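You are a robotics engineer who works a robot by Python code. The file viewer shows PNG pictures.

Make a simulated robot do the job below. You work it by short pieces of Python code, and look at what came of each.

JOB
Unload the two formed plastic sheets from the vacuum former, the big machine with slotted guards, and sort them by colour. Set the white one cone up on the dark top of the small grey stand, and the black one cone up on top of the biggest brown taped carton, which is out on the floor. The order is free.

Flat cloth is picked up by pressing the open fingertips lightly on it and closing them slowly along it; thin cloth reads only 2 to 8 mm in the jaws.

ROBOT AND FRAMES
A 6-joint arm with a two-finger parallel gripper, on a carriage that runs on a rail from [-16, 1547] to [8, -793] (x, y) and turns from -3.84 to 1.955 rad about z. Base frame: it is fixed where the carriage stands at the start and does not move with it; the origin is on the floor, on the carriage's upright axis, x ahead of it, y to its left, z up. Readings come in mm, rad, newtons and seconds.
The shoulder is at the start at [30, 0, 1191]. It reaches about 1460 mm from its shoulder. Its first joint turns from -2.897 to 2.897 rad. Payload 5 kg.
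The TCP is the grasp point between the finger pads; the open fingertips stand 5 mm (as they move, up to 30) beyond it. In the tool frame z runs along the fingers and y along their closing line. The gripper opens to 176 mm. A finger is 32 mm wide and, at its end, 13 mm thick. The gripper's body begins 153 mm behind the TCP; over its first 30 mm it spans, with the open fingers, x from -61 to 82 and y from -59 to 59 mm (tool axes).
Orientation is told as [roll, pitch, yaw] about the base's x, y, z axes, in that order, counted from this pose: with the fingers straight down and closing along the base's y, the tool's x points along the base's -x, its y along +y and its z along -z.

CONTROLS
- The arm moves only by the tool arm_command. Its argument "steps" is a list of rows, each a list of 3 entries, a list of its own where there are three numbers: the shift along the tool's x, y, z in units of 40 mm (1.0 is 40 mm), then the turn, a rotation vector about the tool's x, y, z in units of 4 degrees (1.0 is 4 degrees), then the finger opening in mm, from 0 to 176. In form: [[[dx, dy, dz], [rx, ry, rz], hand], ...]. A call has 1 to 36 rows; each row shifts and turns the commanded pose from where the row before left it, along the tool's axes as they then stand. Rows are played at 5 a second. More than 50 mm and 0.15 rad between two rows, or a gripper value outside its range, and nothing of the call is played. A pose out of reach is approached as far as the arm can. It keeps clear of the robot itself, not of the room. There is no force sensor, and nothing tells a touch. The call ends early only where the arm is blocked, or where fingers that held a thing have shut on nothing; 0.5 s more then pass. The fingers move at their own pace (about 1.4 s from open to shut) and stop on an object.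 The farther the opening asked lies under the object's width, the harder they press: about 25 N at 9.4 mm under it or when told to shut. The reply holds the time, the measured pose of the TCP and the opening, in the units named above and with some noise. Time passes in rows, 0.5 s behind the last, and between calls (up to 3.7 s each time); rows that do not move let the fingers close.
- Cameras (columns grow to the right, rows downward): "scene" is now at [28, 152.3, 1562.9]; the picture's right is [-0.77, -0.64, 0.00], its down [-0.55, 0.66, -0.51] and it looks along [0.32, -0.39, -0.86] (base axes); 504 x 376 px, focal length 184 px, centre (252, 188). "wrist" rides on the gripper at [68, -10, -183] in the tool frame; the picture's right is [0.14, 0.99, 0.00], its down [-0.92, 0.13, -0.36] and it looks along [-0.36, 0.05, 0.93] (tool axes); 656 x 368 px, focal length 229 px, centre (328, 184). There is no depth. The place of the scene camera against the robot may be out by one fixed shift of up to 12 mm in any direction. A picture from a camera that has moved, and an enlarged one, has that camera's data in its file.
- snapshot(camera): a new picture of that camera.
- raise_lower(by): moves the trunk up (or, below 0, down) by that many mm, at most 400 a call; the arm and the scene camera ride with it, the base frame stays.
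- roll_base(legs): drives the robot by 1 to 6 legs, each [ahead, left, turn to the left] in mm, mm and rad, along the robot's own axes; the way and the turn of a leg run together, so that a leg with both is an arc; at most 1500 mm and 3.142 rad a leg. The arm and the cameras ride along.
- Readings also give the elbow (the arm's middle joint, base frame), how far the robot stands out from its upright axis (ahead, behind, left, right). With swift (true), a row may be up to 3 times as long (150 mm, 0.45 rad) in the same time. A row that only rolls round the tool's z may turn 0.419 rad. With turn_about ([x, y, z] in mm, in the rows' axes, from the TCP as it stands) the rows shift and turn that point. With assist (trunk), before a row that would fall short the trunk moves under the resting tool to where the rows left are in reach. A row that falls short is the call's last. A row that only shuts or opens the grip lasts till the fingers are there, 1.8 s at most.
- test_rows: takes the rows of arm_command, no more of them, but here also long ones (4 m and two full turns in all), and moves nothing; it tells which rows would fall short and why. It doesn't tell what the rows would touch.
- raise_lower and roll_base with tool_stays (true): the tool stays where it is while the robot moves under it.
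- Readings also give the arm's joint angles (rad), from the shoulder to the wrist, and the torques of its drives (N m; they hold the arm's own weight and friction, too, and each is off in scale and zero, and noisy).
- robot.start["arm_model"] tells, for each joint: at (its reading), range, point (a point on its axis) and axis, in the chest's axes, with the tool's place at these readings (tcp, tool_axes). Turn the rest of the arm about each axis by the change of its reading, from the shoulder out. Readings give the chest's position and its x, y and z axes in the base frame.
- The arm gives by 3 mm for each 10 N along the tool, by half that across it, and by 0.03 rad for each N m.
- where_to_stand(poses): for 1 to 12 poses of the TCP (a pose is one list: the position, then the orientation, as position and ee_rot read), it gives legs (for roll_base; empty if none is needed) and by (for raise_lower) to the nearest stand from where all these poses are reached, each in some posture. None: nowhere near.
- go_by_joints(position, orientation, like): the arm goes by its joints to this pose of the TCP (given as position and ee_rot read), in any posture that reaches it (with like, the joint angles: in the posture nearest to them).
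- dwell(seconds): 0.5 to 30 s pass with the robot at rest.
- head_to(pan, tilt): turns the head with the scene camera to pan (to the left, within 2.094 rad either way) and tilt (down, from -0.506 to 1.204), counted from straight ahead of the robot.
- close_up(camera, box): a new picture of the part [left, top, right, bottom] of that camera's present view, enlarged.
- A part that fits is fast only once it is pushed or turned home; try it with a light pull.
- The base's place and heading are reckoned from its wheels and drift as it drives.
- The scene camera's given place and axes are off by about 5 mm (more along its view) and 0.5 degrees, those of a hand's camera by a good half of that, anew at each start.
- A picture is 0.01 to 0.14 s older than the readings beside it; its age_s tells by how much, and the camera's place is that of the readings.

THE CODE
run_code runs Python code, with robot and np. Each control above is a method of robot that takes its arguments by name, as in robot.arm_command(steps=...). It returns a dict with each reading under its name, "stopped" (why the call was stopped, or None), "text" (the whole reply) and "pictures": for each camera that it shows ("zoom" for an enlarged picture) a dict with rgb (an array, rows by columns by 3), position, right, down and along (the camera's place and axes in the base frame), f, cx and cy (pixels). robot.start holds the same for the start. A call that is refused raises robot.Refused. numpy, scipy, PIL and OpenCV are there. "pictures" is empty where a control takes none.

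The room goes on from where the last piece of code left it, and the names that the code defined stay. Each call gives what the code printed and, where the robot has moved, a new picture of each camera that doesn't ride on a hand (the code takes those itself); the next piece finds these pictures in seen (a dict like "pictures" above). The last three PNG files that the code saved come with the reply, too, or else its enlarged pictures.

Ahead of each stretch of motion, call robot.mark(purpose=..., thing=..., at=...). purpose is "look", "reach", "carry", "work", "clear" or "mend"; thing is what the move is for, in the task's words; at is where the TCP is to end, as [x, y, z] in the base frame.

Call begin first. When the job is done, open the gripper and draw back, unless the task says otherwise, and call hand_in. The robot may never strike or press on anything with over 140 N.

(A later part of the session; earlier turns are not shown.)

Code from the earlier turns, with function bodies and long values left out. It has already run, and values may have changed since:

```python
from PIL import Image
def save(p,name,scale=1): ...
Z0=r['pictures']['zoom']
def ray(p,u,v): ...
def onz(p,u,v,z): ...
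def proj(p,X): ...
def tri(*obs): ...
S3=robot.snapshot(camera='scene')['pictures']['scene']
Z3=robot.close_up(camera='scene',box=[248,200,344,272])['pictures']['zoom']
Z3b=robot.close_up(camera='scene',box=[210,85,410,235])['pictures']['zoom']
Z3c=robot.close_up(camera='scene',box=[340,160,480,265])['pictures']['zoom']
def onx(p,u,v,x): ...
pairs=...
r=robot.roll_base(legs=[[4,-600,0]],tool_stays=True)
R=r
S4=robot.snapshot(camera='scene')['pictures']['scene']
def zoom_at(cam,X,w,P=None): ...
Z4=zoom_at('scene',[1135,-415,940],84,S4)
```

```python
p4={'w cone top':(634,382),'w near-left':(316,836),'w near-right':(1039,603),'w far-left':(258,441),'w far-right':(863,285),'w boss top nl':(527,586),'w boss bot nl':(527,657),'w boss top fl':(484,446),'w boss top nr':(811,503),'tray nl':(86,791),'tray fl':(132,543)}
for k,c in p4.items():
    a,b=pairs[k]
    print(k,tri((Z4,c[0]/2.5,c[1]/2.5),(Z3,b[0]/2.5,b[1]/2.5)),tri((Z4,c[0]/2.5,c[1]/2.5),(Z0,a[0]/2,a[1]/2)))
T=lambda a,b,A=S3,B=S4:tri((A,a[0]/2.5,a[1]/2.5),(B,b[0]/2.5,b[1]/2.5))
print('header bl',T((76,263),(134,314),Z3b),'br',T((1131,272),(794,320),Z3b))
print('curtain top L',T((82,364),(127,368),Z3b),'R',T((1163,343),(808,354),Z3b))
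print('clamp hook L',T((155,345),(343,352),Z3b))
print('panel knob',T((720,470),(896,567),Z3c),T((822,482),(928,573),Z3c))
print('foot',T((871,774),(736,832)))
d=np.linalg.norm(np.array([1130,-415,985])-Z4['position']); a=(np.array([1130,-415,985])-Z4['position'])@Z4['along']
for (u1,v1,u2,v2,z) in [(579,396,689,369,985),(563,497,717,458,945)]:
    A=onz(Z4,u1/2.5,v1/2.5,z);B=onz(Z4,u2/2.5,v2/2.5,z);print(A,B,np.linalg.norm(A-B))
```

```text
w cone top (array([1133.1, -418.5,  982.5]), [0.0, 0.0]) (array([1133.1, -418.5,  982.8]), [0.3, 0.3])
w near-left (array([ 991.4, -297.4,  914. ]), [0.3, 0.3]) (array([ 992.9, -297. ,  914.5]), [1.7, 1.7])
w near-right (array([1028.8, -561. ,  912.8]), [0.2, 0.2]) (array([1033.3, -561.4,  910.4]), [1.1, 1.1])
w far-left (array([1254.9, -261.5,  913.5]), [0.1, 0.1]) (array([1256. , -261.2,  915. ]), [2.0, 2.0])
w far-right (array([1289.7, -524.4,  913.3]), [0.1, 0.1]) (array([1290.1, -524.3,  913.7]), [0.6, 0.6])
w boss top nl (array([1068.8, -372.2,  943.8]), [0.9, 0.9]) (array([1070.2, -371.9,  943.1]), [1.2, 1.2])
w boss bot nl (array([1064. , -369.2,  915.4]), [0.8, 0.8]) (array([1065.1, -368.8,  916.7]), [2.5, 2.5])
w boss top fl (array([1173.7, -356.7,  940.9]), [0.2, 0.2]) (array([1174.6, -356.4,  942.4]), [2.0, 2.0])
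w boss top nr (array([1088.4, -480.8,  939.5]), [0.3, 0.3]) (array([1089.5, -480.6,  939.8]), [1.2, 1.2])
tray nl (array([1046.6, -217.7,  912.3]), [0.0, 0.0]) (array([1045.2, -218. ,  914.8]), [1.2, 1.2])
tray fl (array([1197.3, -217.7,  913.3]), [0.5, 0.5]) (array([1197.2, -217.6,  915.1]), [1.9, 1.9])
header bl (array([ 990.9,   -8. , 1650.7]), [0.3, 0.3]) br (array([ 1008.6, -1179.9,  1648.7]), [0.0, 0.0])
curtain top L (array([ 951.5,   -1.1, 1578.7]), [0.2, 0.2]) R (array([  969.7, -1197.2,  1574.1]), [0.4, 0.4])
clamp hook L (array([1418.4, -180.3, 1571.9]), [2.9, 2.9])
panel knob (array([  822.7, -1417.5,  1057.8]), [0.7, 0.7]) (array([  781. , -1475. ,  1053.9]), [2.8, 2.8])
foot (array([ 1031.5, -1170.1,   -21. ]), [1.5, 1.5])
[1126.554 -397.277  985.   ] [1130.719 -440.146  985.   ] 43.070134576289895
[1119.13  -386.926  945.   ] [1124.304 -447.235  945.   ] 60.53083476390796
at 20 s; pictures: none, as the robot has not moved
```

```python
from scipy.spatial.transform import Rotation as Ro
from scipy.interpolate import BSpline
R0=np.diag([-1.,1,-1])
def Rm(e): return Ro.from_euler('xyz',e).as_matrix()@R0
def plan(st,ctrl,e1,g0,g1,vmax=46,acc=12,dec=8,rspan=(0,1),gspan=(0,0.7),efun=None):
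    p0=np.array(st['position'],float); e0=np.array(st['ee_rot'],float); e1=np.array(e1,float)
    C=np.array([p0]+[np.array(c,float) for c in ctrl]); k=min(2,len(C)-1); n=len(C)
    t=np.r_[[0]*k,np.linspace(0,1,n-k+1),[1]*k]; Pd=BSpline(t,C,k)(np.linspace(0,1,3000))
    s=np.r_[0,np.cumsum(np.linalg.norm(np.diff(Pd,axis=0),axis=1))]; L=s[-1]
    N=1
    while True:
        v=np.minimum(vmax,np.minimum(acc*np.arange(1,N+1),dec*np.arange(N,0,-1))).astype(float)
        if v.sum()>=L: break
        N+=1
    ss=np.cumsum(v*L/v.sum())
    rows=[];pts=[];pp=p0;Rp=Rm(e0)
    sm=lambda f,sp:(lambda x:x*x*(3-2*x))(np.clip((f-sp[0])/(sp[1]-sp[0]),0,1))
    for q in ss:
        p=np.array([np.interp(q,s,Pd[:,i]) for i in range(3)]); f=q/L
        e=e0+(e1-e0)*sm(f,rspan)
        if efun: e=efun(p,e,f)
        Rn=Rm(e); g=g0+(g1-g0)*np.clip((f-gspan[0])/(gspan[1]-gspan[0]),0,1)
        rows.append([(Rp.T@(p-pp)/40).tolist(),(np.degrees(Ro.from_matrix(Rp.T@Rn).as_rotvec())/4).tolist(),float(g)])
        pts.append(p);pp=p;Rp=Rn
    return rows,np.array(pts)
eW=[0,np.radians(-13),np.radians(9)]
zW=Rm(eW)[:,2]
gW=np.array([1133,-418.5,960])-20*zW
pre=gW-100*zW; print(gW,pre)
rows,pts=plan(R,[[1040,-433,1160],pre],eW,176,100)
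t=robot.test_rows(steps=rows); print(len(rows),t['text'])
```

```text
[1128.556 -419.204  979.487] [1106.338 -422.723 1076.924]
18 every row is in reach
at 20 s; pictures: scene
```

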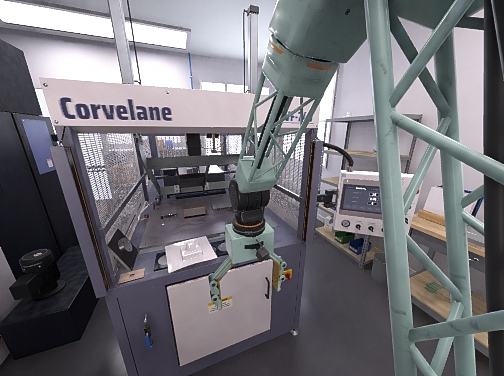

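```python
robot.mark(purpose='reach',thing='white formed plastic sheet',at=gW.round(1).tolist())
R=robot.arm_command(steps=rows); print(R['text'],R['stopped'])
W5=robot.snapshot(camera='wrist')['pictures']['wrist']; save(W5,'w5.png',2)
Z5=zoom_at('scene',[1120,-420,1010],84); save(Z5,'z5.png',2.5)
WZ5=zoom_at('wrist',[1125,-420,990],240,W5); save(WZ5,'wz5.png',2)
```

```text
t: 24.3
position: [1105.9, -422.2, 1077.3]
ee_rot: [-0.002, -0.221, 0.157]
finger_gap: 99.6
joint angles: [-0.175, 0.958, 0.0, 0.977, -0.003, 0.984, 0.012]
joint torques: [-0.51, -59.34, 1.07, -16.57, -0.07, 0.15, -0.18]
elbow: [585.7, -510.5, 1529.0]
joints allow a turn about the tool's z of: [2.967, -2.967]
trunk travel left (down, up): [-158.0, 192.0]
robot x, y, heading: [3.1, -601.5, -0.005]
stands out: [1131.0, 247.0, 2380.0, 424.0]
chest position: [4.8, -601.2, 1191.6]
chest axes: [[1.0, -0.0072, -0.0001], [0.0072, 1.0, 0.0], [0.0001, 0.0, 1.0]]
head pan, tilt: [-0.351, 0.302] None
at 24 s; pictures: scene, w5.png, z5.png, wz5.png
```

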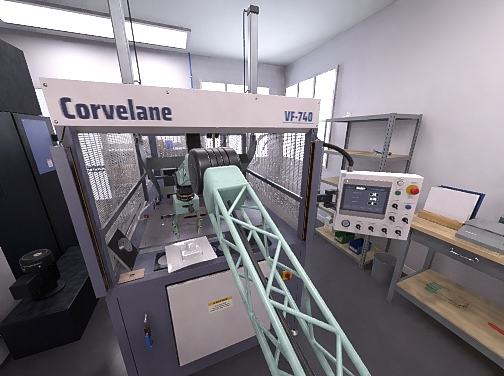

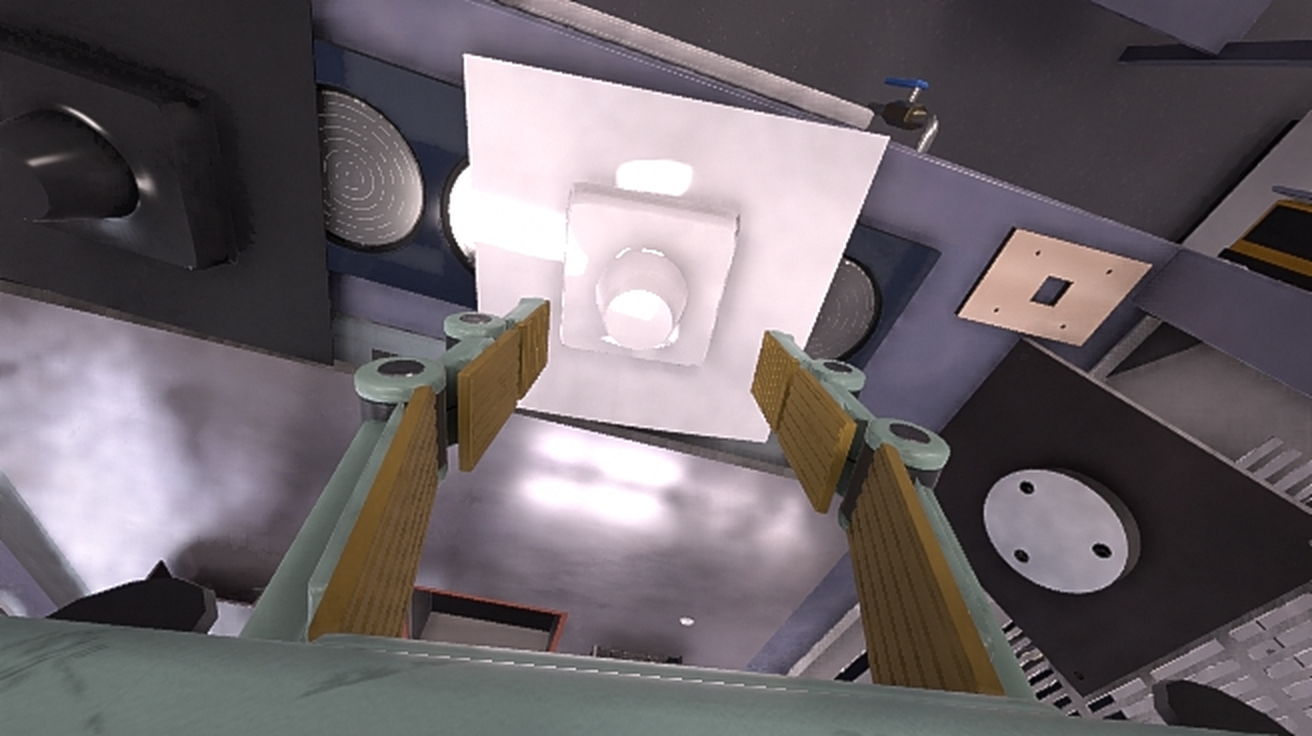

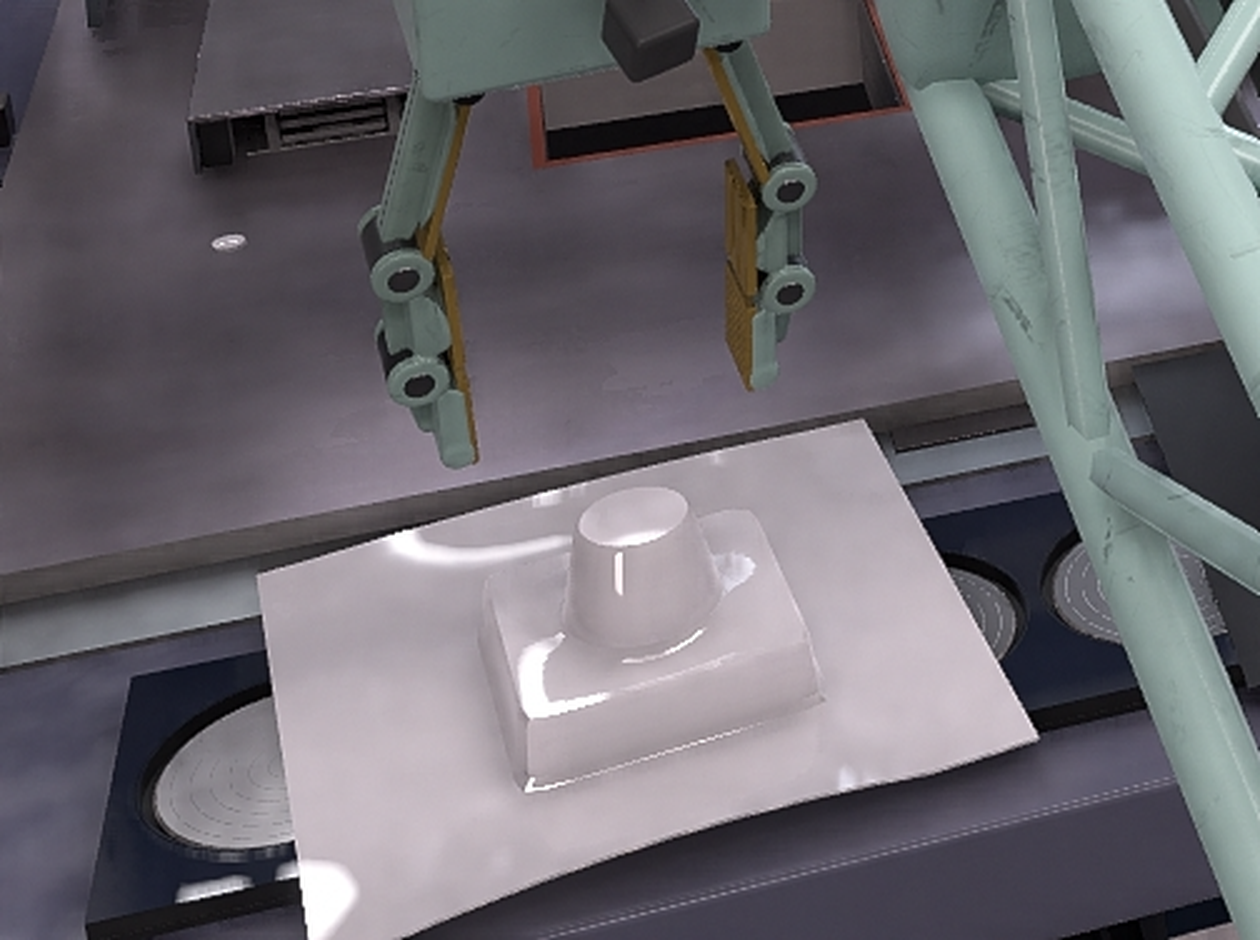

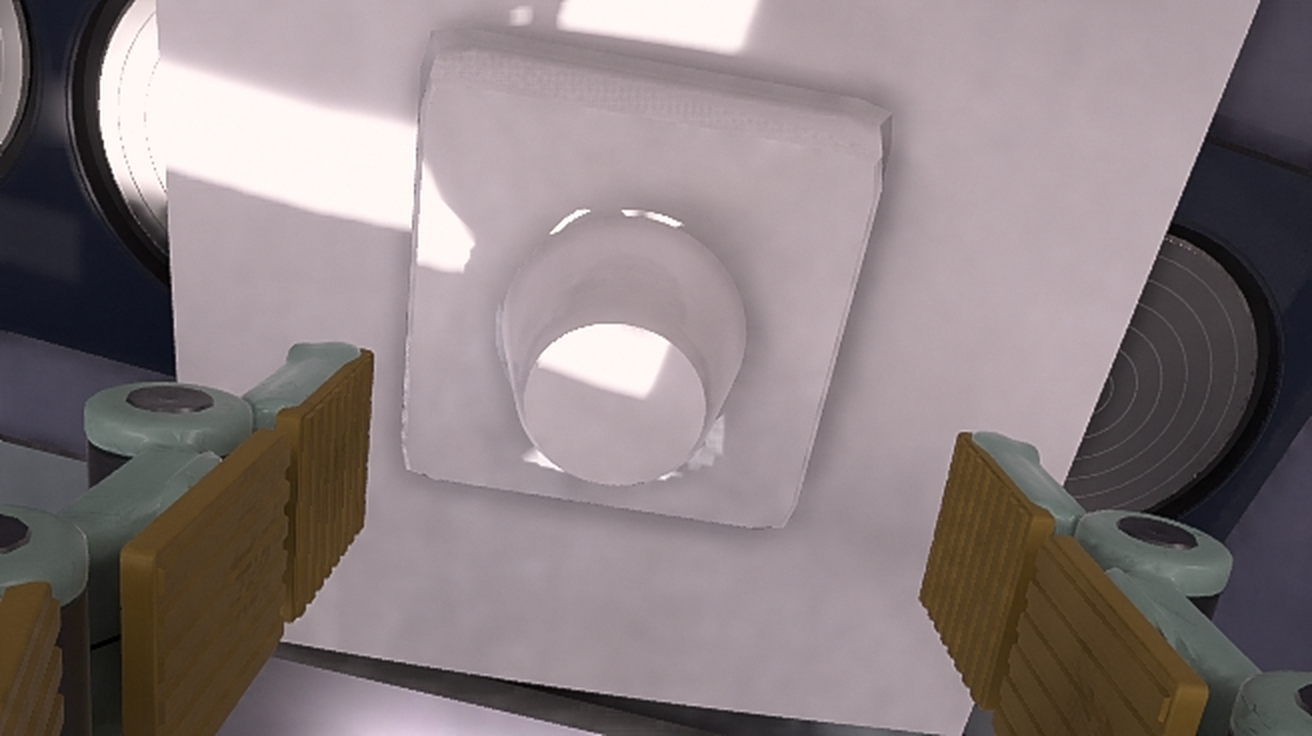

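```python
print('cone top',tri((WZ5,615/2,404/2),(Z4,634/2.5,382/2.5)),onz(WZ5,615/2,404/2,982.5))
cw={'w near-left':(888,138),'w near-right':(464,54),'w far-left':(767,442)}
for k,c in cw.items(): print(k,tri((W5,c[0]/2,c[1]/2),(Z4,p4[k][0]/2.5,p4[k][1]/2.5)))
for z in (908,914,920,926):
    P=[onz(W5,c[0]/2,c[1]/2,z) for c in cw.values()]
    print(z,P,np.linalg.norm(P[0]-P[1]),np.linalg.norm(P[0]-P[2]))
def tool_pt(st,p,u,v,y):
    Rr=Rm(st['ee_rot']);o,d=ray(p,u,v);o=Rr.T@(o-np.array(st['position']));d=Rr.T@d
    return o+d*(y-o[1])/d[1]
for (u,v,y) in [(373,352,-49.8),(366,523,-49.8),(959,434,49.8),(920,598,49.8)]: print(tool_pt(R,WZ5,u/2,v/2,y))
Rr=Rm(R['ee_rot'])
for y in (49.8,-49.8): print(proj(Z5,np.array(R['position'])+Rr@np.array([15,y,25]))*2.5)
print('black far-left',tri((W5,333/2,366/2),(Z3,608/2.5,252/2.5)))
```

```text
cone top (array([1144.4, -422. ,  974.9]), [3.6, 3.6]) [1139.922 -426.196  982.5  ]
w near-left (array([1002.2, -297.6,  903.9]), [2.0, 2.0])
w near-right (array([1034.9, -565.7,  909.8]), [4.2, 4.2])
w far-left (array([1278.6, -258.7,  898. ]), [0.8, 0.8])
908 [array([1001.88 , -301.554,  908.   ]), array([1035.822, -570.841,  908.   ]), array([1269.963, -265.03 ,  908.   ])] 271.41777968737756 270.5593487237903
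914 [array([1001.898, -304.172,  914.   ]), array([1035.231, -568.625,  914.   ]), array([1265.169, -268.303,  914.   ])] 266.5463866926894 265.70336280592375
920 [array([1001.916, -306.789,  920.   ]), array([1034.64, -566.41,  920.  ]), array([1260.376, -271.576,  920.   ])] 261.6749936980011 260.8473768880573
926 [array([1001.935, -309.407,  926.   ]), array([1034.049, -564.194,  926.   ]), array([1255.583, -274.849,  926.   ])] 256.8036007033129 255.99139097019085
[ 14.187 -49.8    18.858]
[-17.206 -49.8    21.199]
[13.286 49.8   20.722]
[-17.814  49.8    20.991]
[500.842 449.732]
[763.364 380.762]
black far-left (array([1321. , -677.7,  894.8]), [2.3, 2.3])
at 24 s; pictures: none, as the robot has not moved
```

```python
gW=np.array([1140,-426,959])-20*zW
rows,pts=plan(R,[gW],eW,100,82,vmax=30,acc=12,dec=6,gspan=(0,1))
rows.append([[0,0,0],[0,0,0],38])
robot.mark(purpose='reach',thing='white formed plastic sheet',at=gW.round(1).tolist())
R=robot.arm_command(steps=rows); print(R['text'],R['stopped'])
GW=R
W6=robot.snapshot(camera='wrist')['pictures']['wrist']; save(W6,'w6.png',2)
Z6=zoom_at('scene',[1125,-420,965],84); save(Z6,'z6.png',2.5)
```

```text
t: 26.8
position: [1137.1, -426.2, 979.0]
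ee_rot: [-0.001, -0.234, 0.158]
finger_gap: 60.7
joint angles: [-0.166, 1.075, 0.0, 0.93, -0.003, 0.904, 0.003]
joint torques: [-0.4, -60.81, 1.11, -16.06, -0.14, -0.13, -0.16]
elbow: [622.8, -508.1, 1462.0]
joints allow a turn about the tool's z of: [2.967, -2.967]
trunk travel left (down, up): [-158.0, 192.0]
robot x, y, heading: [3.1, -601.5, -0.005]
stands out: [1159.0, 247.0, 2380.0, 424.0]
chest position: [4.5, -601.3, 1191.6]
chest axes: [[1.0, -0.0072, 0.0001], [0.0072, 1.0, 0.0], [-0.0001, 0.0, 1.0]]
head pan, tilt: [-0.351, 0.302] None
at 27 s; pictures: scene, w6.png, z6.png
```

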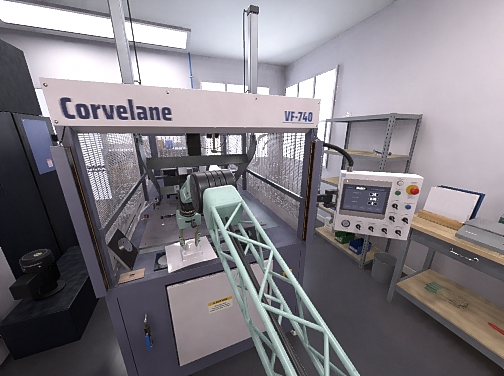

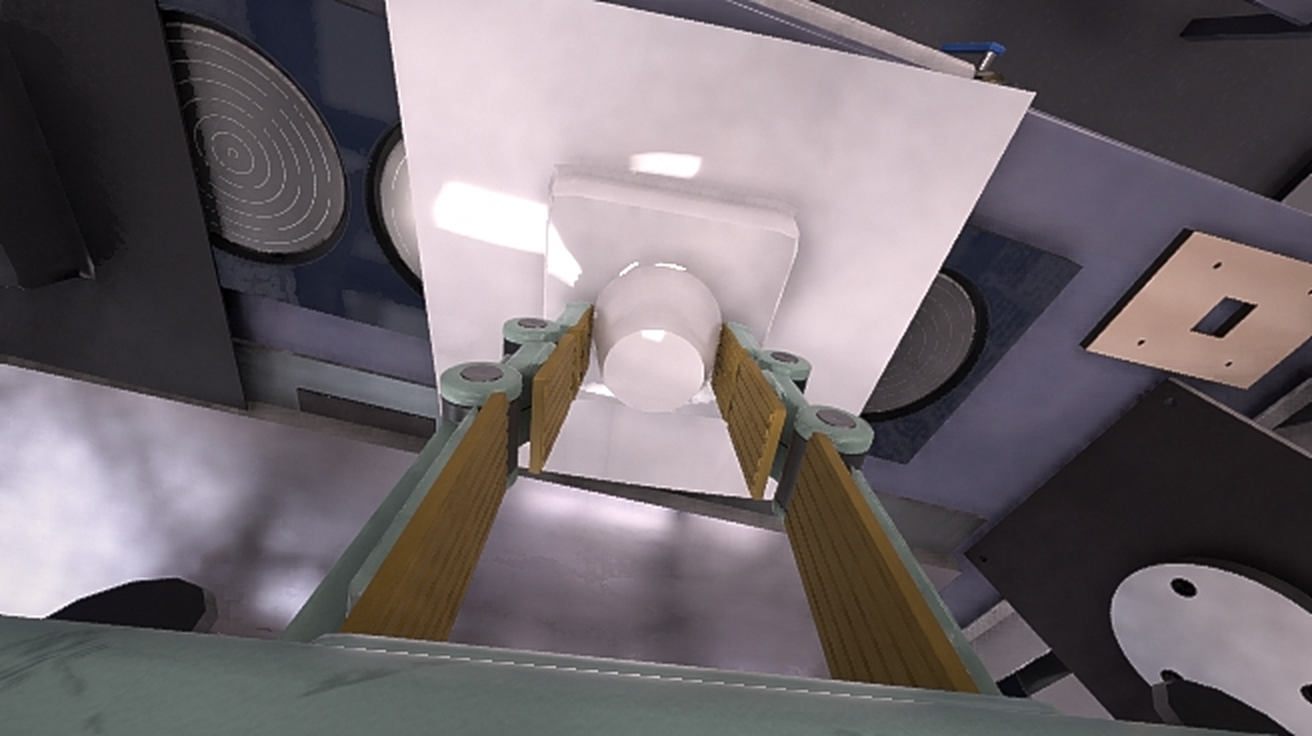

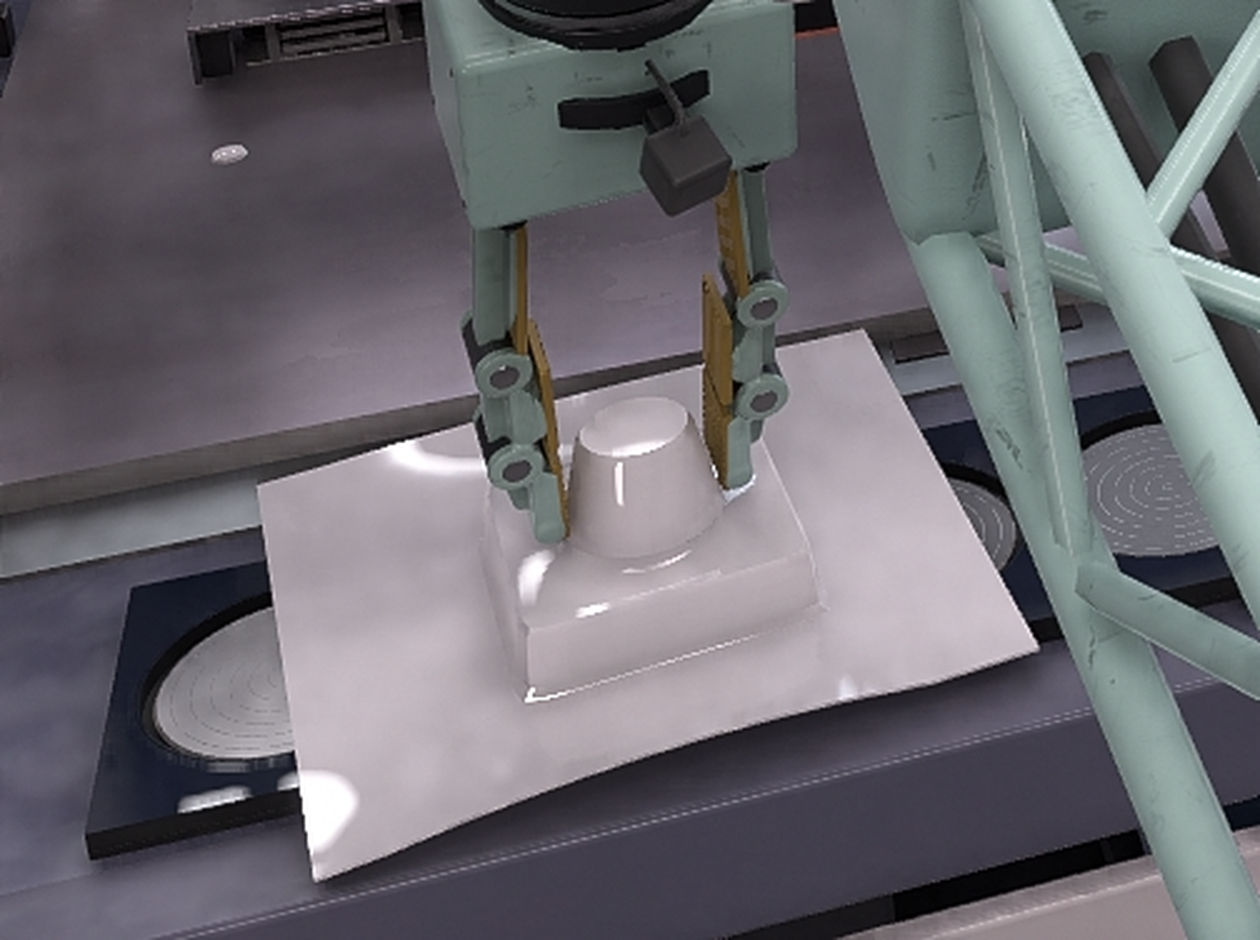

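```python
eW=[0,-0.231,0.158]
robot.mark(purpose='carry',thing='white formed plastic sheet',at=[495,280,771])
rows,pts=plan(R,[[1137,-426,1020],[1122,-426,1040]],eW,38,38,vmax=25,acc=8,dec=10)
R=robot.arm_command(steps=rows); print(R['text'],R['stopped'])
W7=robot.snapshot(camera='wrist')['pictures']['wrist']; save(W7,'w7.png',2)
Z7=zoom_at('scene',[1115,-420,990],84); save(Z7,'z7.png',2.5)
```

```text
t: 28.2
position: [1122.1, -426.3, 1039.8]
ee_rot: [0.003, -0.229, 0.155]
finger_gap: 60.7
joint angles: [-0.168, 1.005, 0.0, 0.953, 0.0, 0.955, 0.003]
joint torques: [-0.6, -60.05, 1.17, -16.65, 0.0, -0.39, -0.28]
elbow: [601.1, -510.6, 1500.0]
joints allow a turn about the tool's z of: [2.967, -2.967]
trunk travel left (down, up): [-158.0, 192.0]
robot x, y, heading: [3.1, -601.5, -0.005]
stands out: [1144.0, 247.0, 2380.0, 424.0]
chest position: [4.7, -601.2, 1191.6]
chest axes: [[1.0, -0.0072, 0.0], [0.0072, 1.0, 0.0], [0.0, 0.0, 1.0]]
head pan, tilt: [-0.351, 0.302] None
at 28 s; pictures: scene, w7.png, z7.png
```

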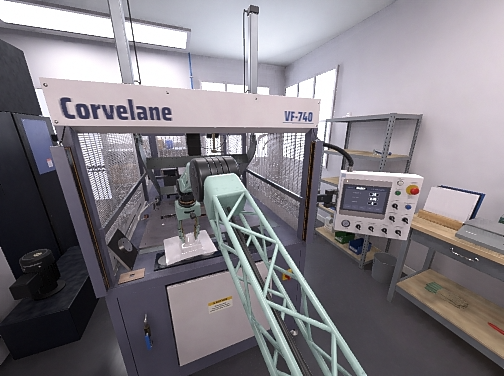

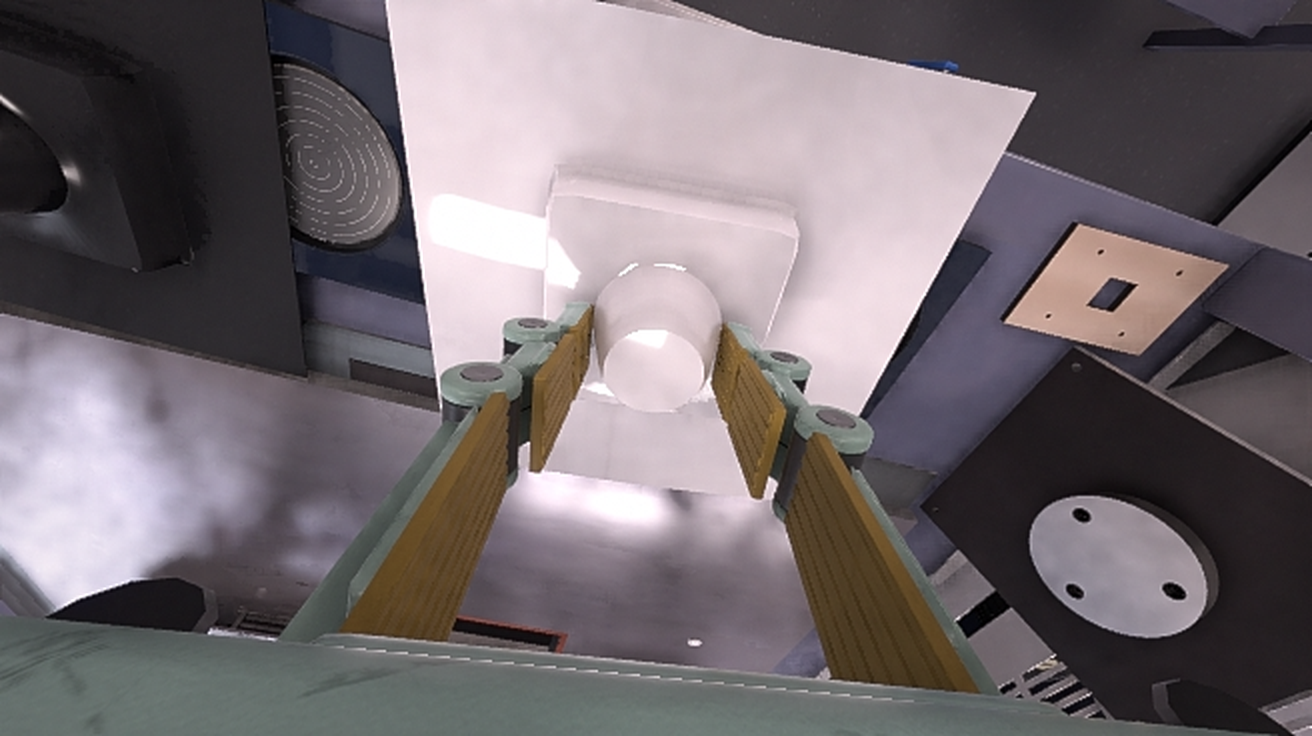

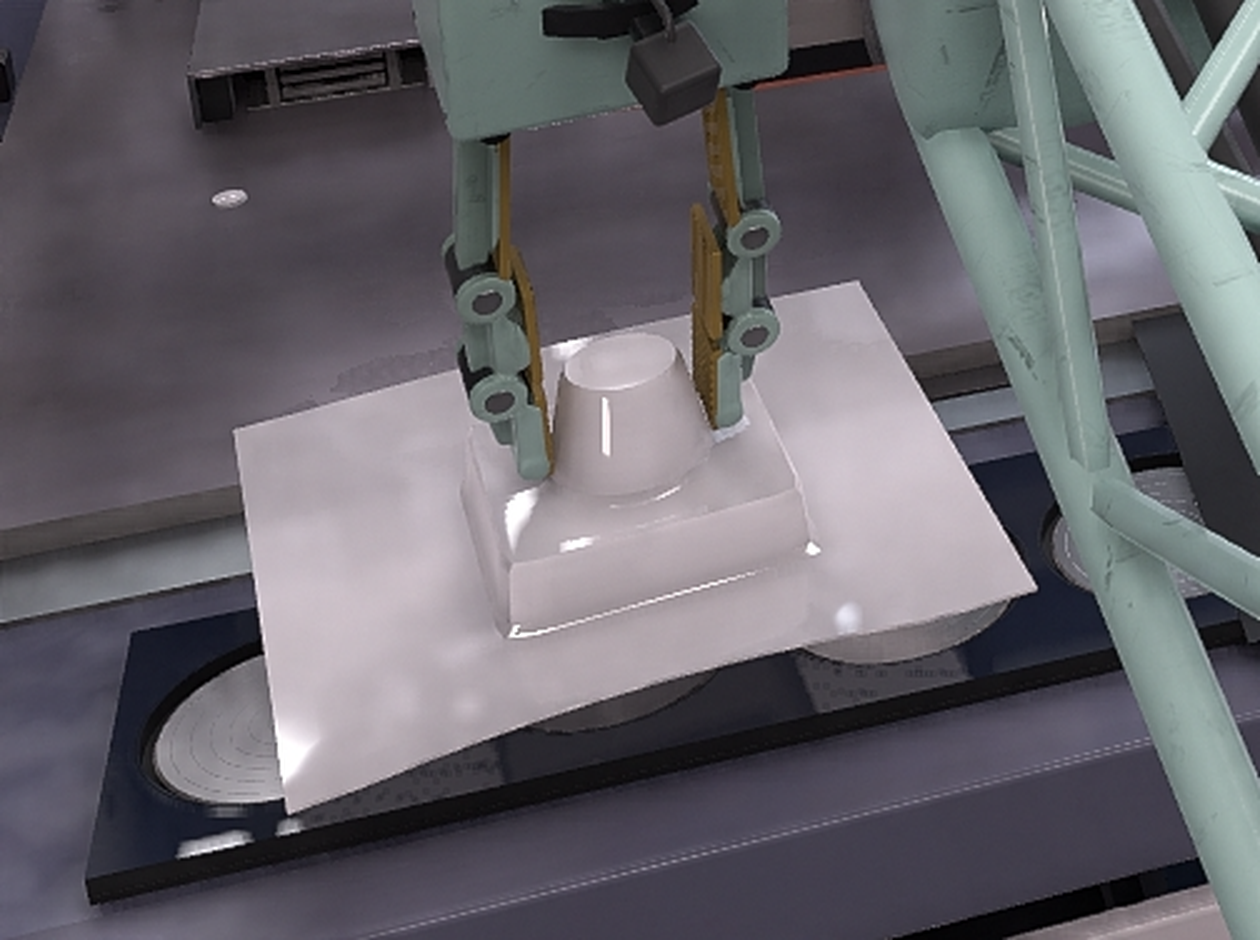

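```python
eS=[0,-0.231,0.035]
rows,pts=plan(R,[[700,-430,1060],[490,200,980],[486,282,815]],eS,38,38,acc=10,dec=7)
# clearance of sheet corners from the left post
post=np.array([[950,-60],[950,0],[1000,-70]])
print(len(rows),min(np.max(np.abs(p[:2]+[11,8]-q))-150 for p in pts for q in post))
t=robot.test_rows(steps=rows); print(t['text'])
if 'every row' in t['text']:
    R=robot.arm_command(steps=rows); print(R['text'],R['stopped'])
    W8=robot.snapshot(camera='wrist')['pictures']['wrist']; save(W8,'w8.png',2)
    S8=robot.snapshot(camera='scene')['pictures']['scene']
    Z8=zoom_at('scene',[1155,-775,940],84,S8); save(Z8,'z8.png',2.5)
```

```text
30 90.29809606504557
every row is in reach
t: 34.2
position: [486.2, 272.5, 828.5]
ee_rot: [-0.004, -0.236, 0.041]
finger_gap: 37.4
joint angles: [-1.175, 1.072, 0.0, 1.312, -0.342, 0.686, 1.386]
joint torques: [-0.97, -57.03, 0.23, -13.7, -0.43, 0.71, -0.18]
elbow: [267.7, -58.9, 1463.9]
joints allow a turn about the tool's z of: [1.571, -4.363]
trunk travel left (down, up): [-158.0, 192.0]
robot x, y, heading: [3.0, -601.6, -0.005]
stands out: [497.0, 247.0, 2380.0, 424.0]
chest position: [4.6, -601.4, 1191.7]
chest axes: [[1.0, -0.0073, 0.0], [0.0073, 1.0, 0.0001], [0.0, -0.0001, 1.0]]
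head pan, tilt: [-0.351, 0.302]
stopped in row 29: the held thing left the tool; the commanded pose is now the measured one stopped in row 29: the held thing left the tool; the commanded pose is now the measured one
at 34 s; pictures: scene, w8.png, z8.png
```

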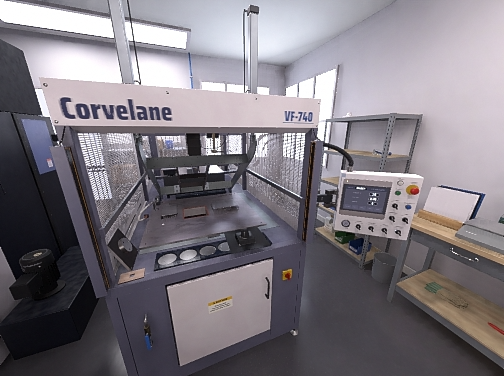

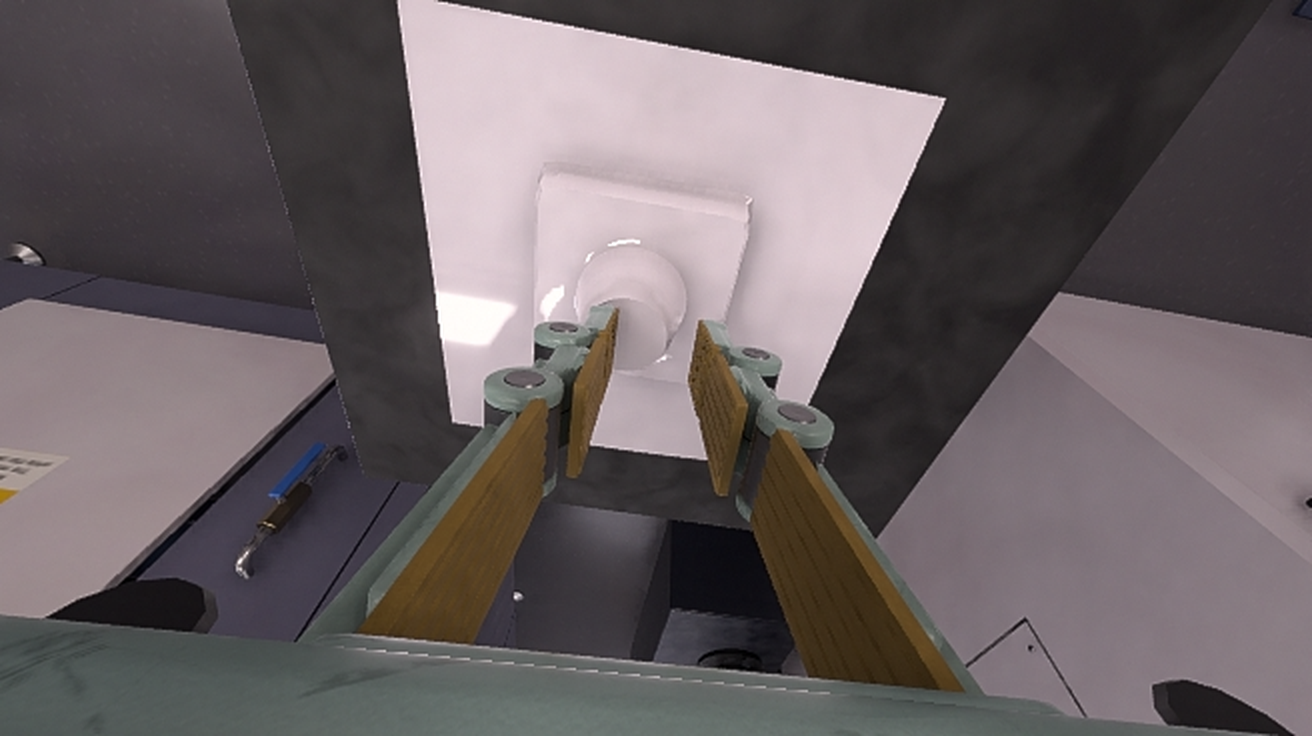

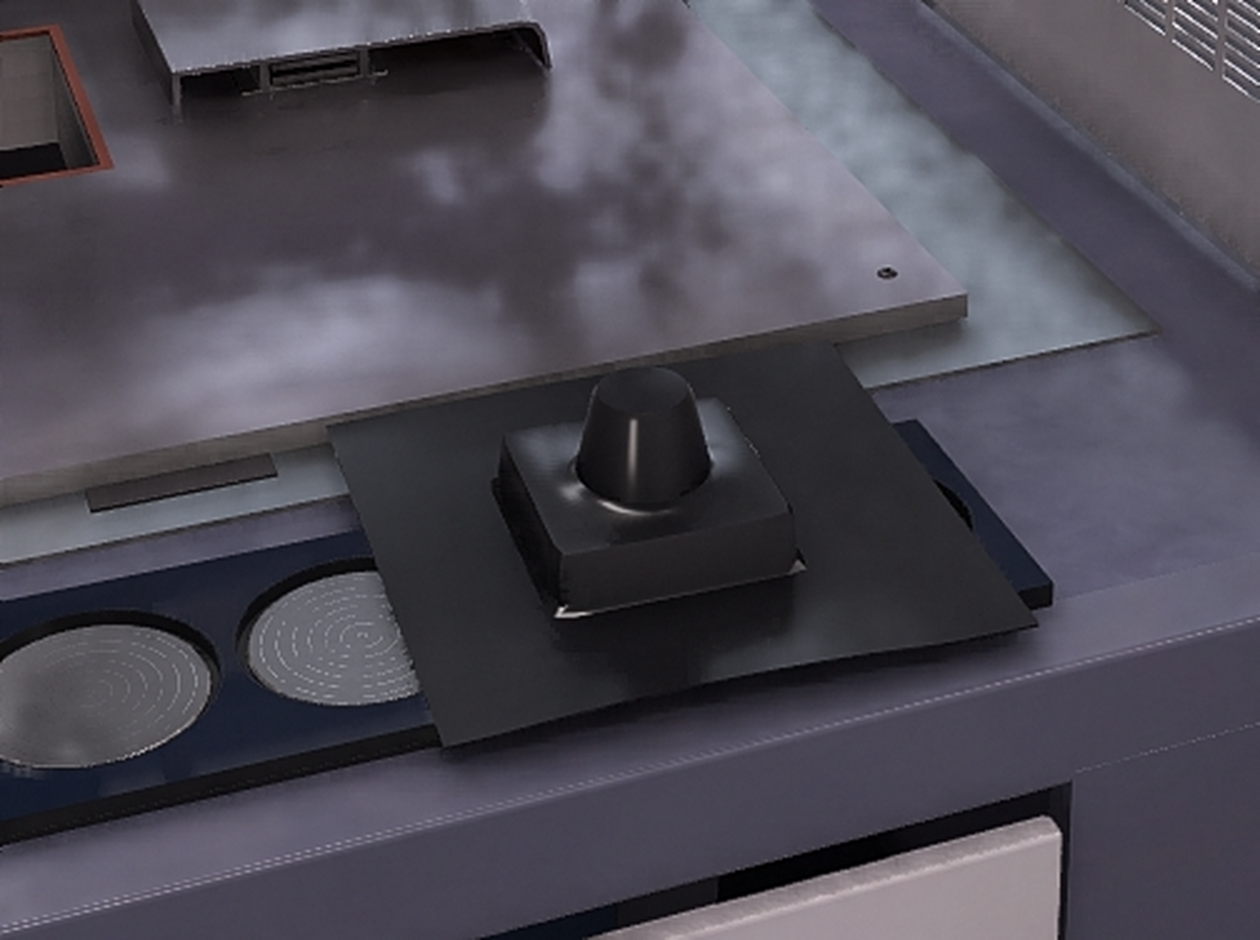

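```python
for z in (700,705,715,725,735,745):
    A=onz(W8,945/2,98/2,z);B=onz(W8,452/2,423/2,z);print(z,A,B,np.linalg.norm(A-B)/2**.5, 'stand far',onz(W8,362/2,472/2,z),onz(W8,875/2,540/2,z))
print(pts[-8:])
WZ8=robot.close_up(camera='wrist',box=[220,80,420,192])['pictures']['zoom']; save(WZ8,'wz8.png',2)
r=robot.snapshot(camera='wrist'); W8b=r['pictures']['wrist']; save(W8b,'w8b.png',2); print(r['text'])
d=np.abs(W6['rgb'].astype(int)-W7['rgb'].astype(int))
im=np.concatenate([W6['rgb'][70:260,240:420],W7['rgb'][70:260,240:420]],1); Image.fromarray(im).resize((360*4,190*4),Image.LANCZOS).save('cmp.png')
```

```text
700 [370.911 406.672 700.   ] [667.371 122.479 700.   ] 290.3918455029209 stand far [749.177  32.172 700.   ] [740.932 540.022 700.   ]
705 [370.998 404.148 705.   ] [662.36  124.842 705.   ] 285.3971457178689 stand far [742.759  36.089 705.   ] [734.656 535.204 705.   ]
715 [371.173 399.099 715.   ] [652.337 129.57  715.   ] 275.407746147765 stand far [729.921  43.923 715.   ] [722.102 525.568 715.   ]
725 [371.348 394.05  725.   ] [642.313 134.297 725.   ] 265.4183465776611 stand far [717.084  51.756 725.   ] [709.549 515.932 725.   ]
735 [371.523 389.001 735.   ] [632.29  139.024 735.   ] 255.42894700755718 stand far [704.247  59.59  735.   ] [696.995 506.296 735.   ]
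745 [371.698 383.952 745.   ] [622.267 143.751 745.   ] 245.43954743745329 stand far [691.41   67.424 745.   ] [684.441 496.66  745.   ]
[[512.695 151.134 943.764]
 [503.019 188.481 920.65 ]
 [495.655 220.121 895.541]
 [490.887 243.959 871.461]
 [488.136 260.897 850.129]
 [486.759 272.139 832.998]
 [486.184 278.872 821.089]
 [486.    282.    815.   ]]
taken
at 34 s; pictures: wz8.png, w8b.png, cmp.png
```

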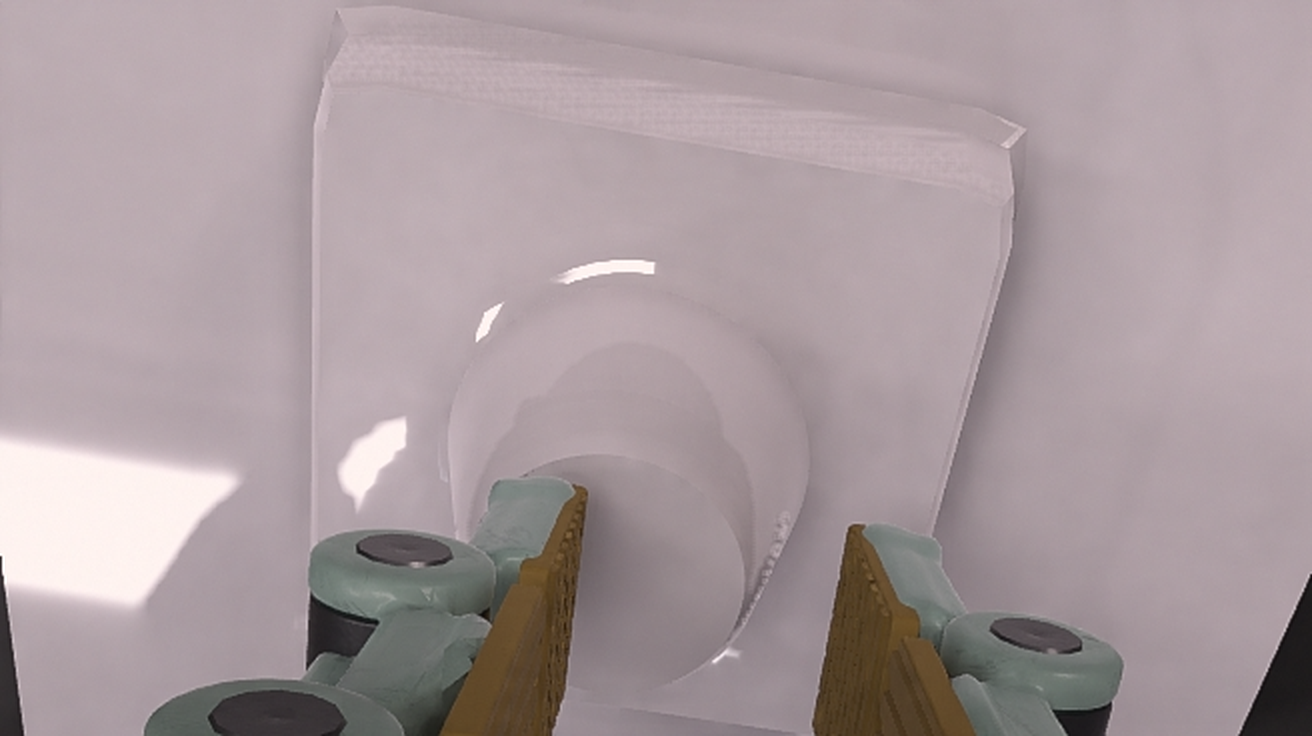

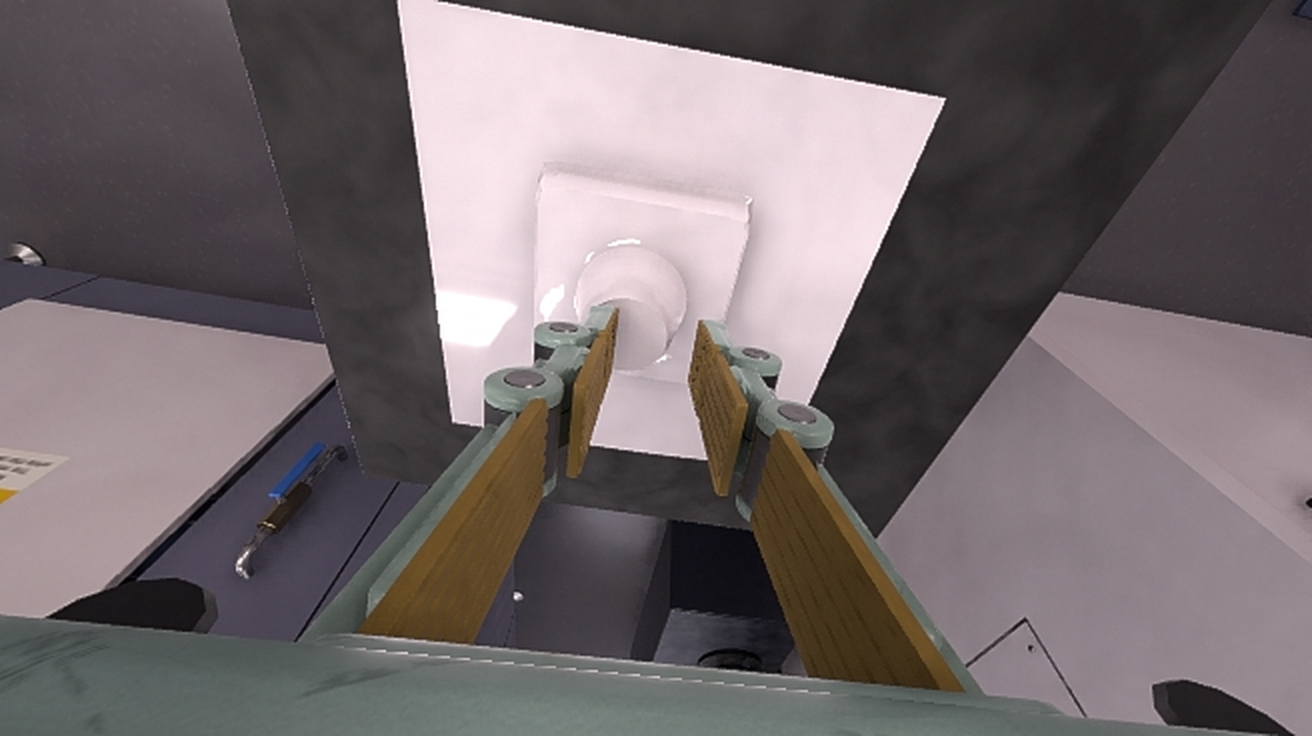

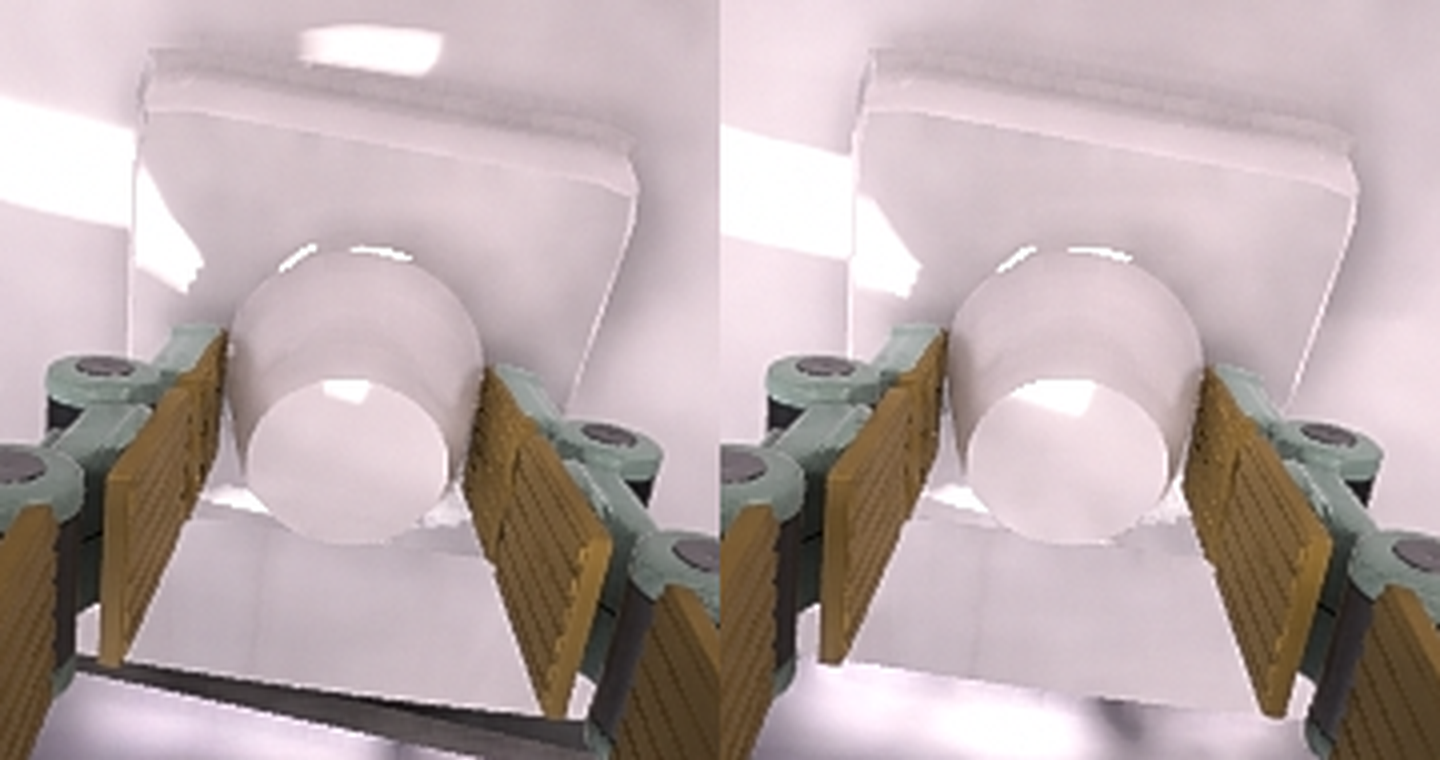

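```python
p8={'b cone top':(642,392),'b near-left':(446,748),'b near-right':(1039,625),'b far-left':(326,427),'b boss top nl':(562,556),'b boss bot nl':(558,617),'b boss top fl':(504,436),'b boss top nr':(793,512)}
for k,c in p8.items():
    a,b=pairs[k]; print(k,tri((Z8,c[0]/2.5,c[1]/2.5),(Z3,b[0]/2.5,b[1]/2.5)))
print([onz(Z8,u/2.5,v/2.5,941).round(1) for u,v in [(562,556),(793,512),(504,436),(722,398)]])
print([onz(Z8,u/2.5,v/2.5,915).round(1) for u,v in [(556,617),(805,570),(492,482)]])
robot.mark(purpose='look',thing='white formed plastic sheet on the stand',at=R['position'])
R=robot.head_to(pan=0.4,tilt=0.65); print(R['text'])
S9=robot.snapshot(camera='scene')['pictures']['scene']
Z9=zoom_at('scene',[495,270,740],130,S9); save(Z9,'z9.png',2.5)
W9=robot.snapshot(camera='wrist')['pictures']['wrist']; save(W9,'w9.png',2)
```

```text
b cone top (array([1157.7, -777.3,  981.1]), [0.4, 0.4])
b near-left (array([1030.3, -649.2,  911.7]), [0.3, 0.3])
b near-right (array([1023.4, -916. ,  910.3]), [0.6, 0.6])
b far-left (array([1293.8, -656.4,  911.6]), [0.1, 0.1])
b boss top nl (array([1107.3, -722.4,  939.8]), [1.8, 1.8])
b boss bot nl (array([1102.3, -718.7,  911.4]), [0.7, 0.7])
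b boss top fl (array([1212.3, -725.7,  938.4]), [0.4, 0.4])
b boss top nr (array([1106.3, -832. ,  936. ]), [0.0, 0.0])
[array([1102.3, -721.3,  941. ]), array([1099. , -829.1,  941. ]), array([1207.3, -724.4,  941. ]), array([1203.7, -833.1,  941. ])]
[array([1096.3, -716.2,  915. ]), array([1091.1, -832. ,  915. ]), array([1211.3, -718.9,  915. ])]
t: 35.7
position: [486.2, 272.4, 828.2]
ee_rot: [-0.002, -0.236, 0.041]
finger_gap: 37.4
joint angles: [-1.175, 1.072, 0.0, 1.314, -0.342, 0.684, 1.388]
joint torques: [-0.3, -58.0, 1.53, -12.71, -0.48, 0.48, -0.21]
elbow: [267.7, -58.9, 1463.9]
trunk travel left (down, up): [-158.0, 192.0]
robot x, y, heading: [3.1, -601.5, -0.005]
stands out: [497.0, 247.0, 2380.0, 424.0]
chest position: [4.7, -601.2, 1191.6]
chest axes: [[1.0, -0.0072, 0.0], [0.0072, 1.0, 0.0], [0.0, 0.0, 1.0]]
head pan, tilt: [0.398, 0.648]
at 36 s; pictures: scene, z9.png, w9.png
```

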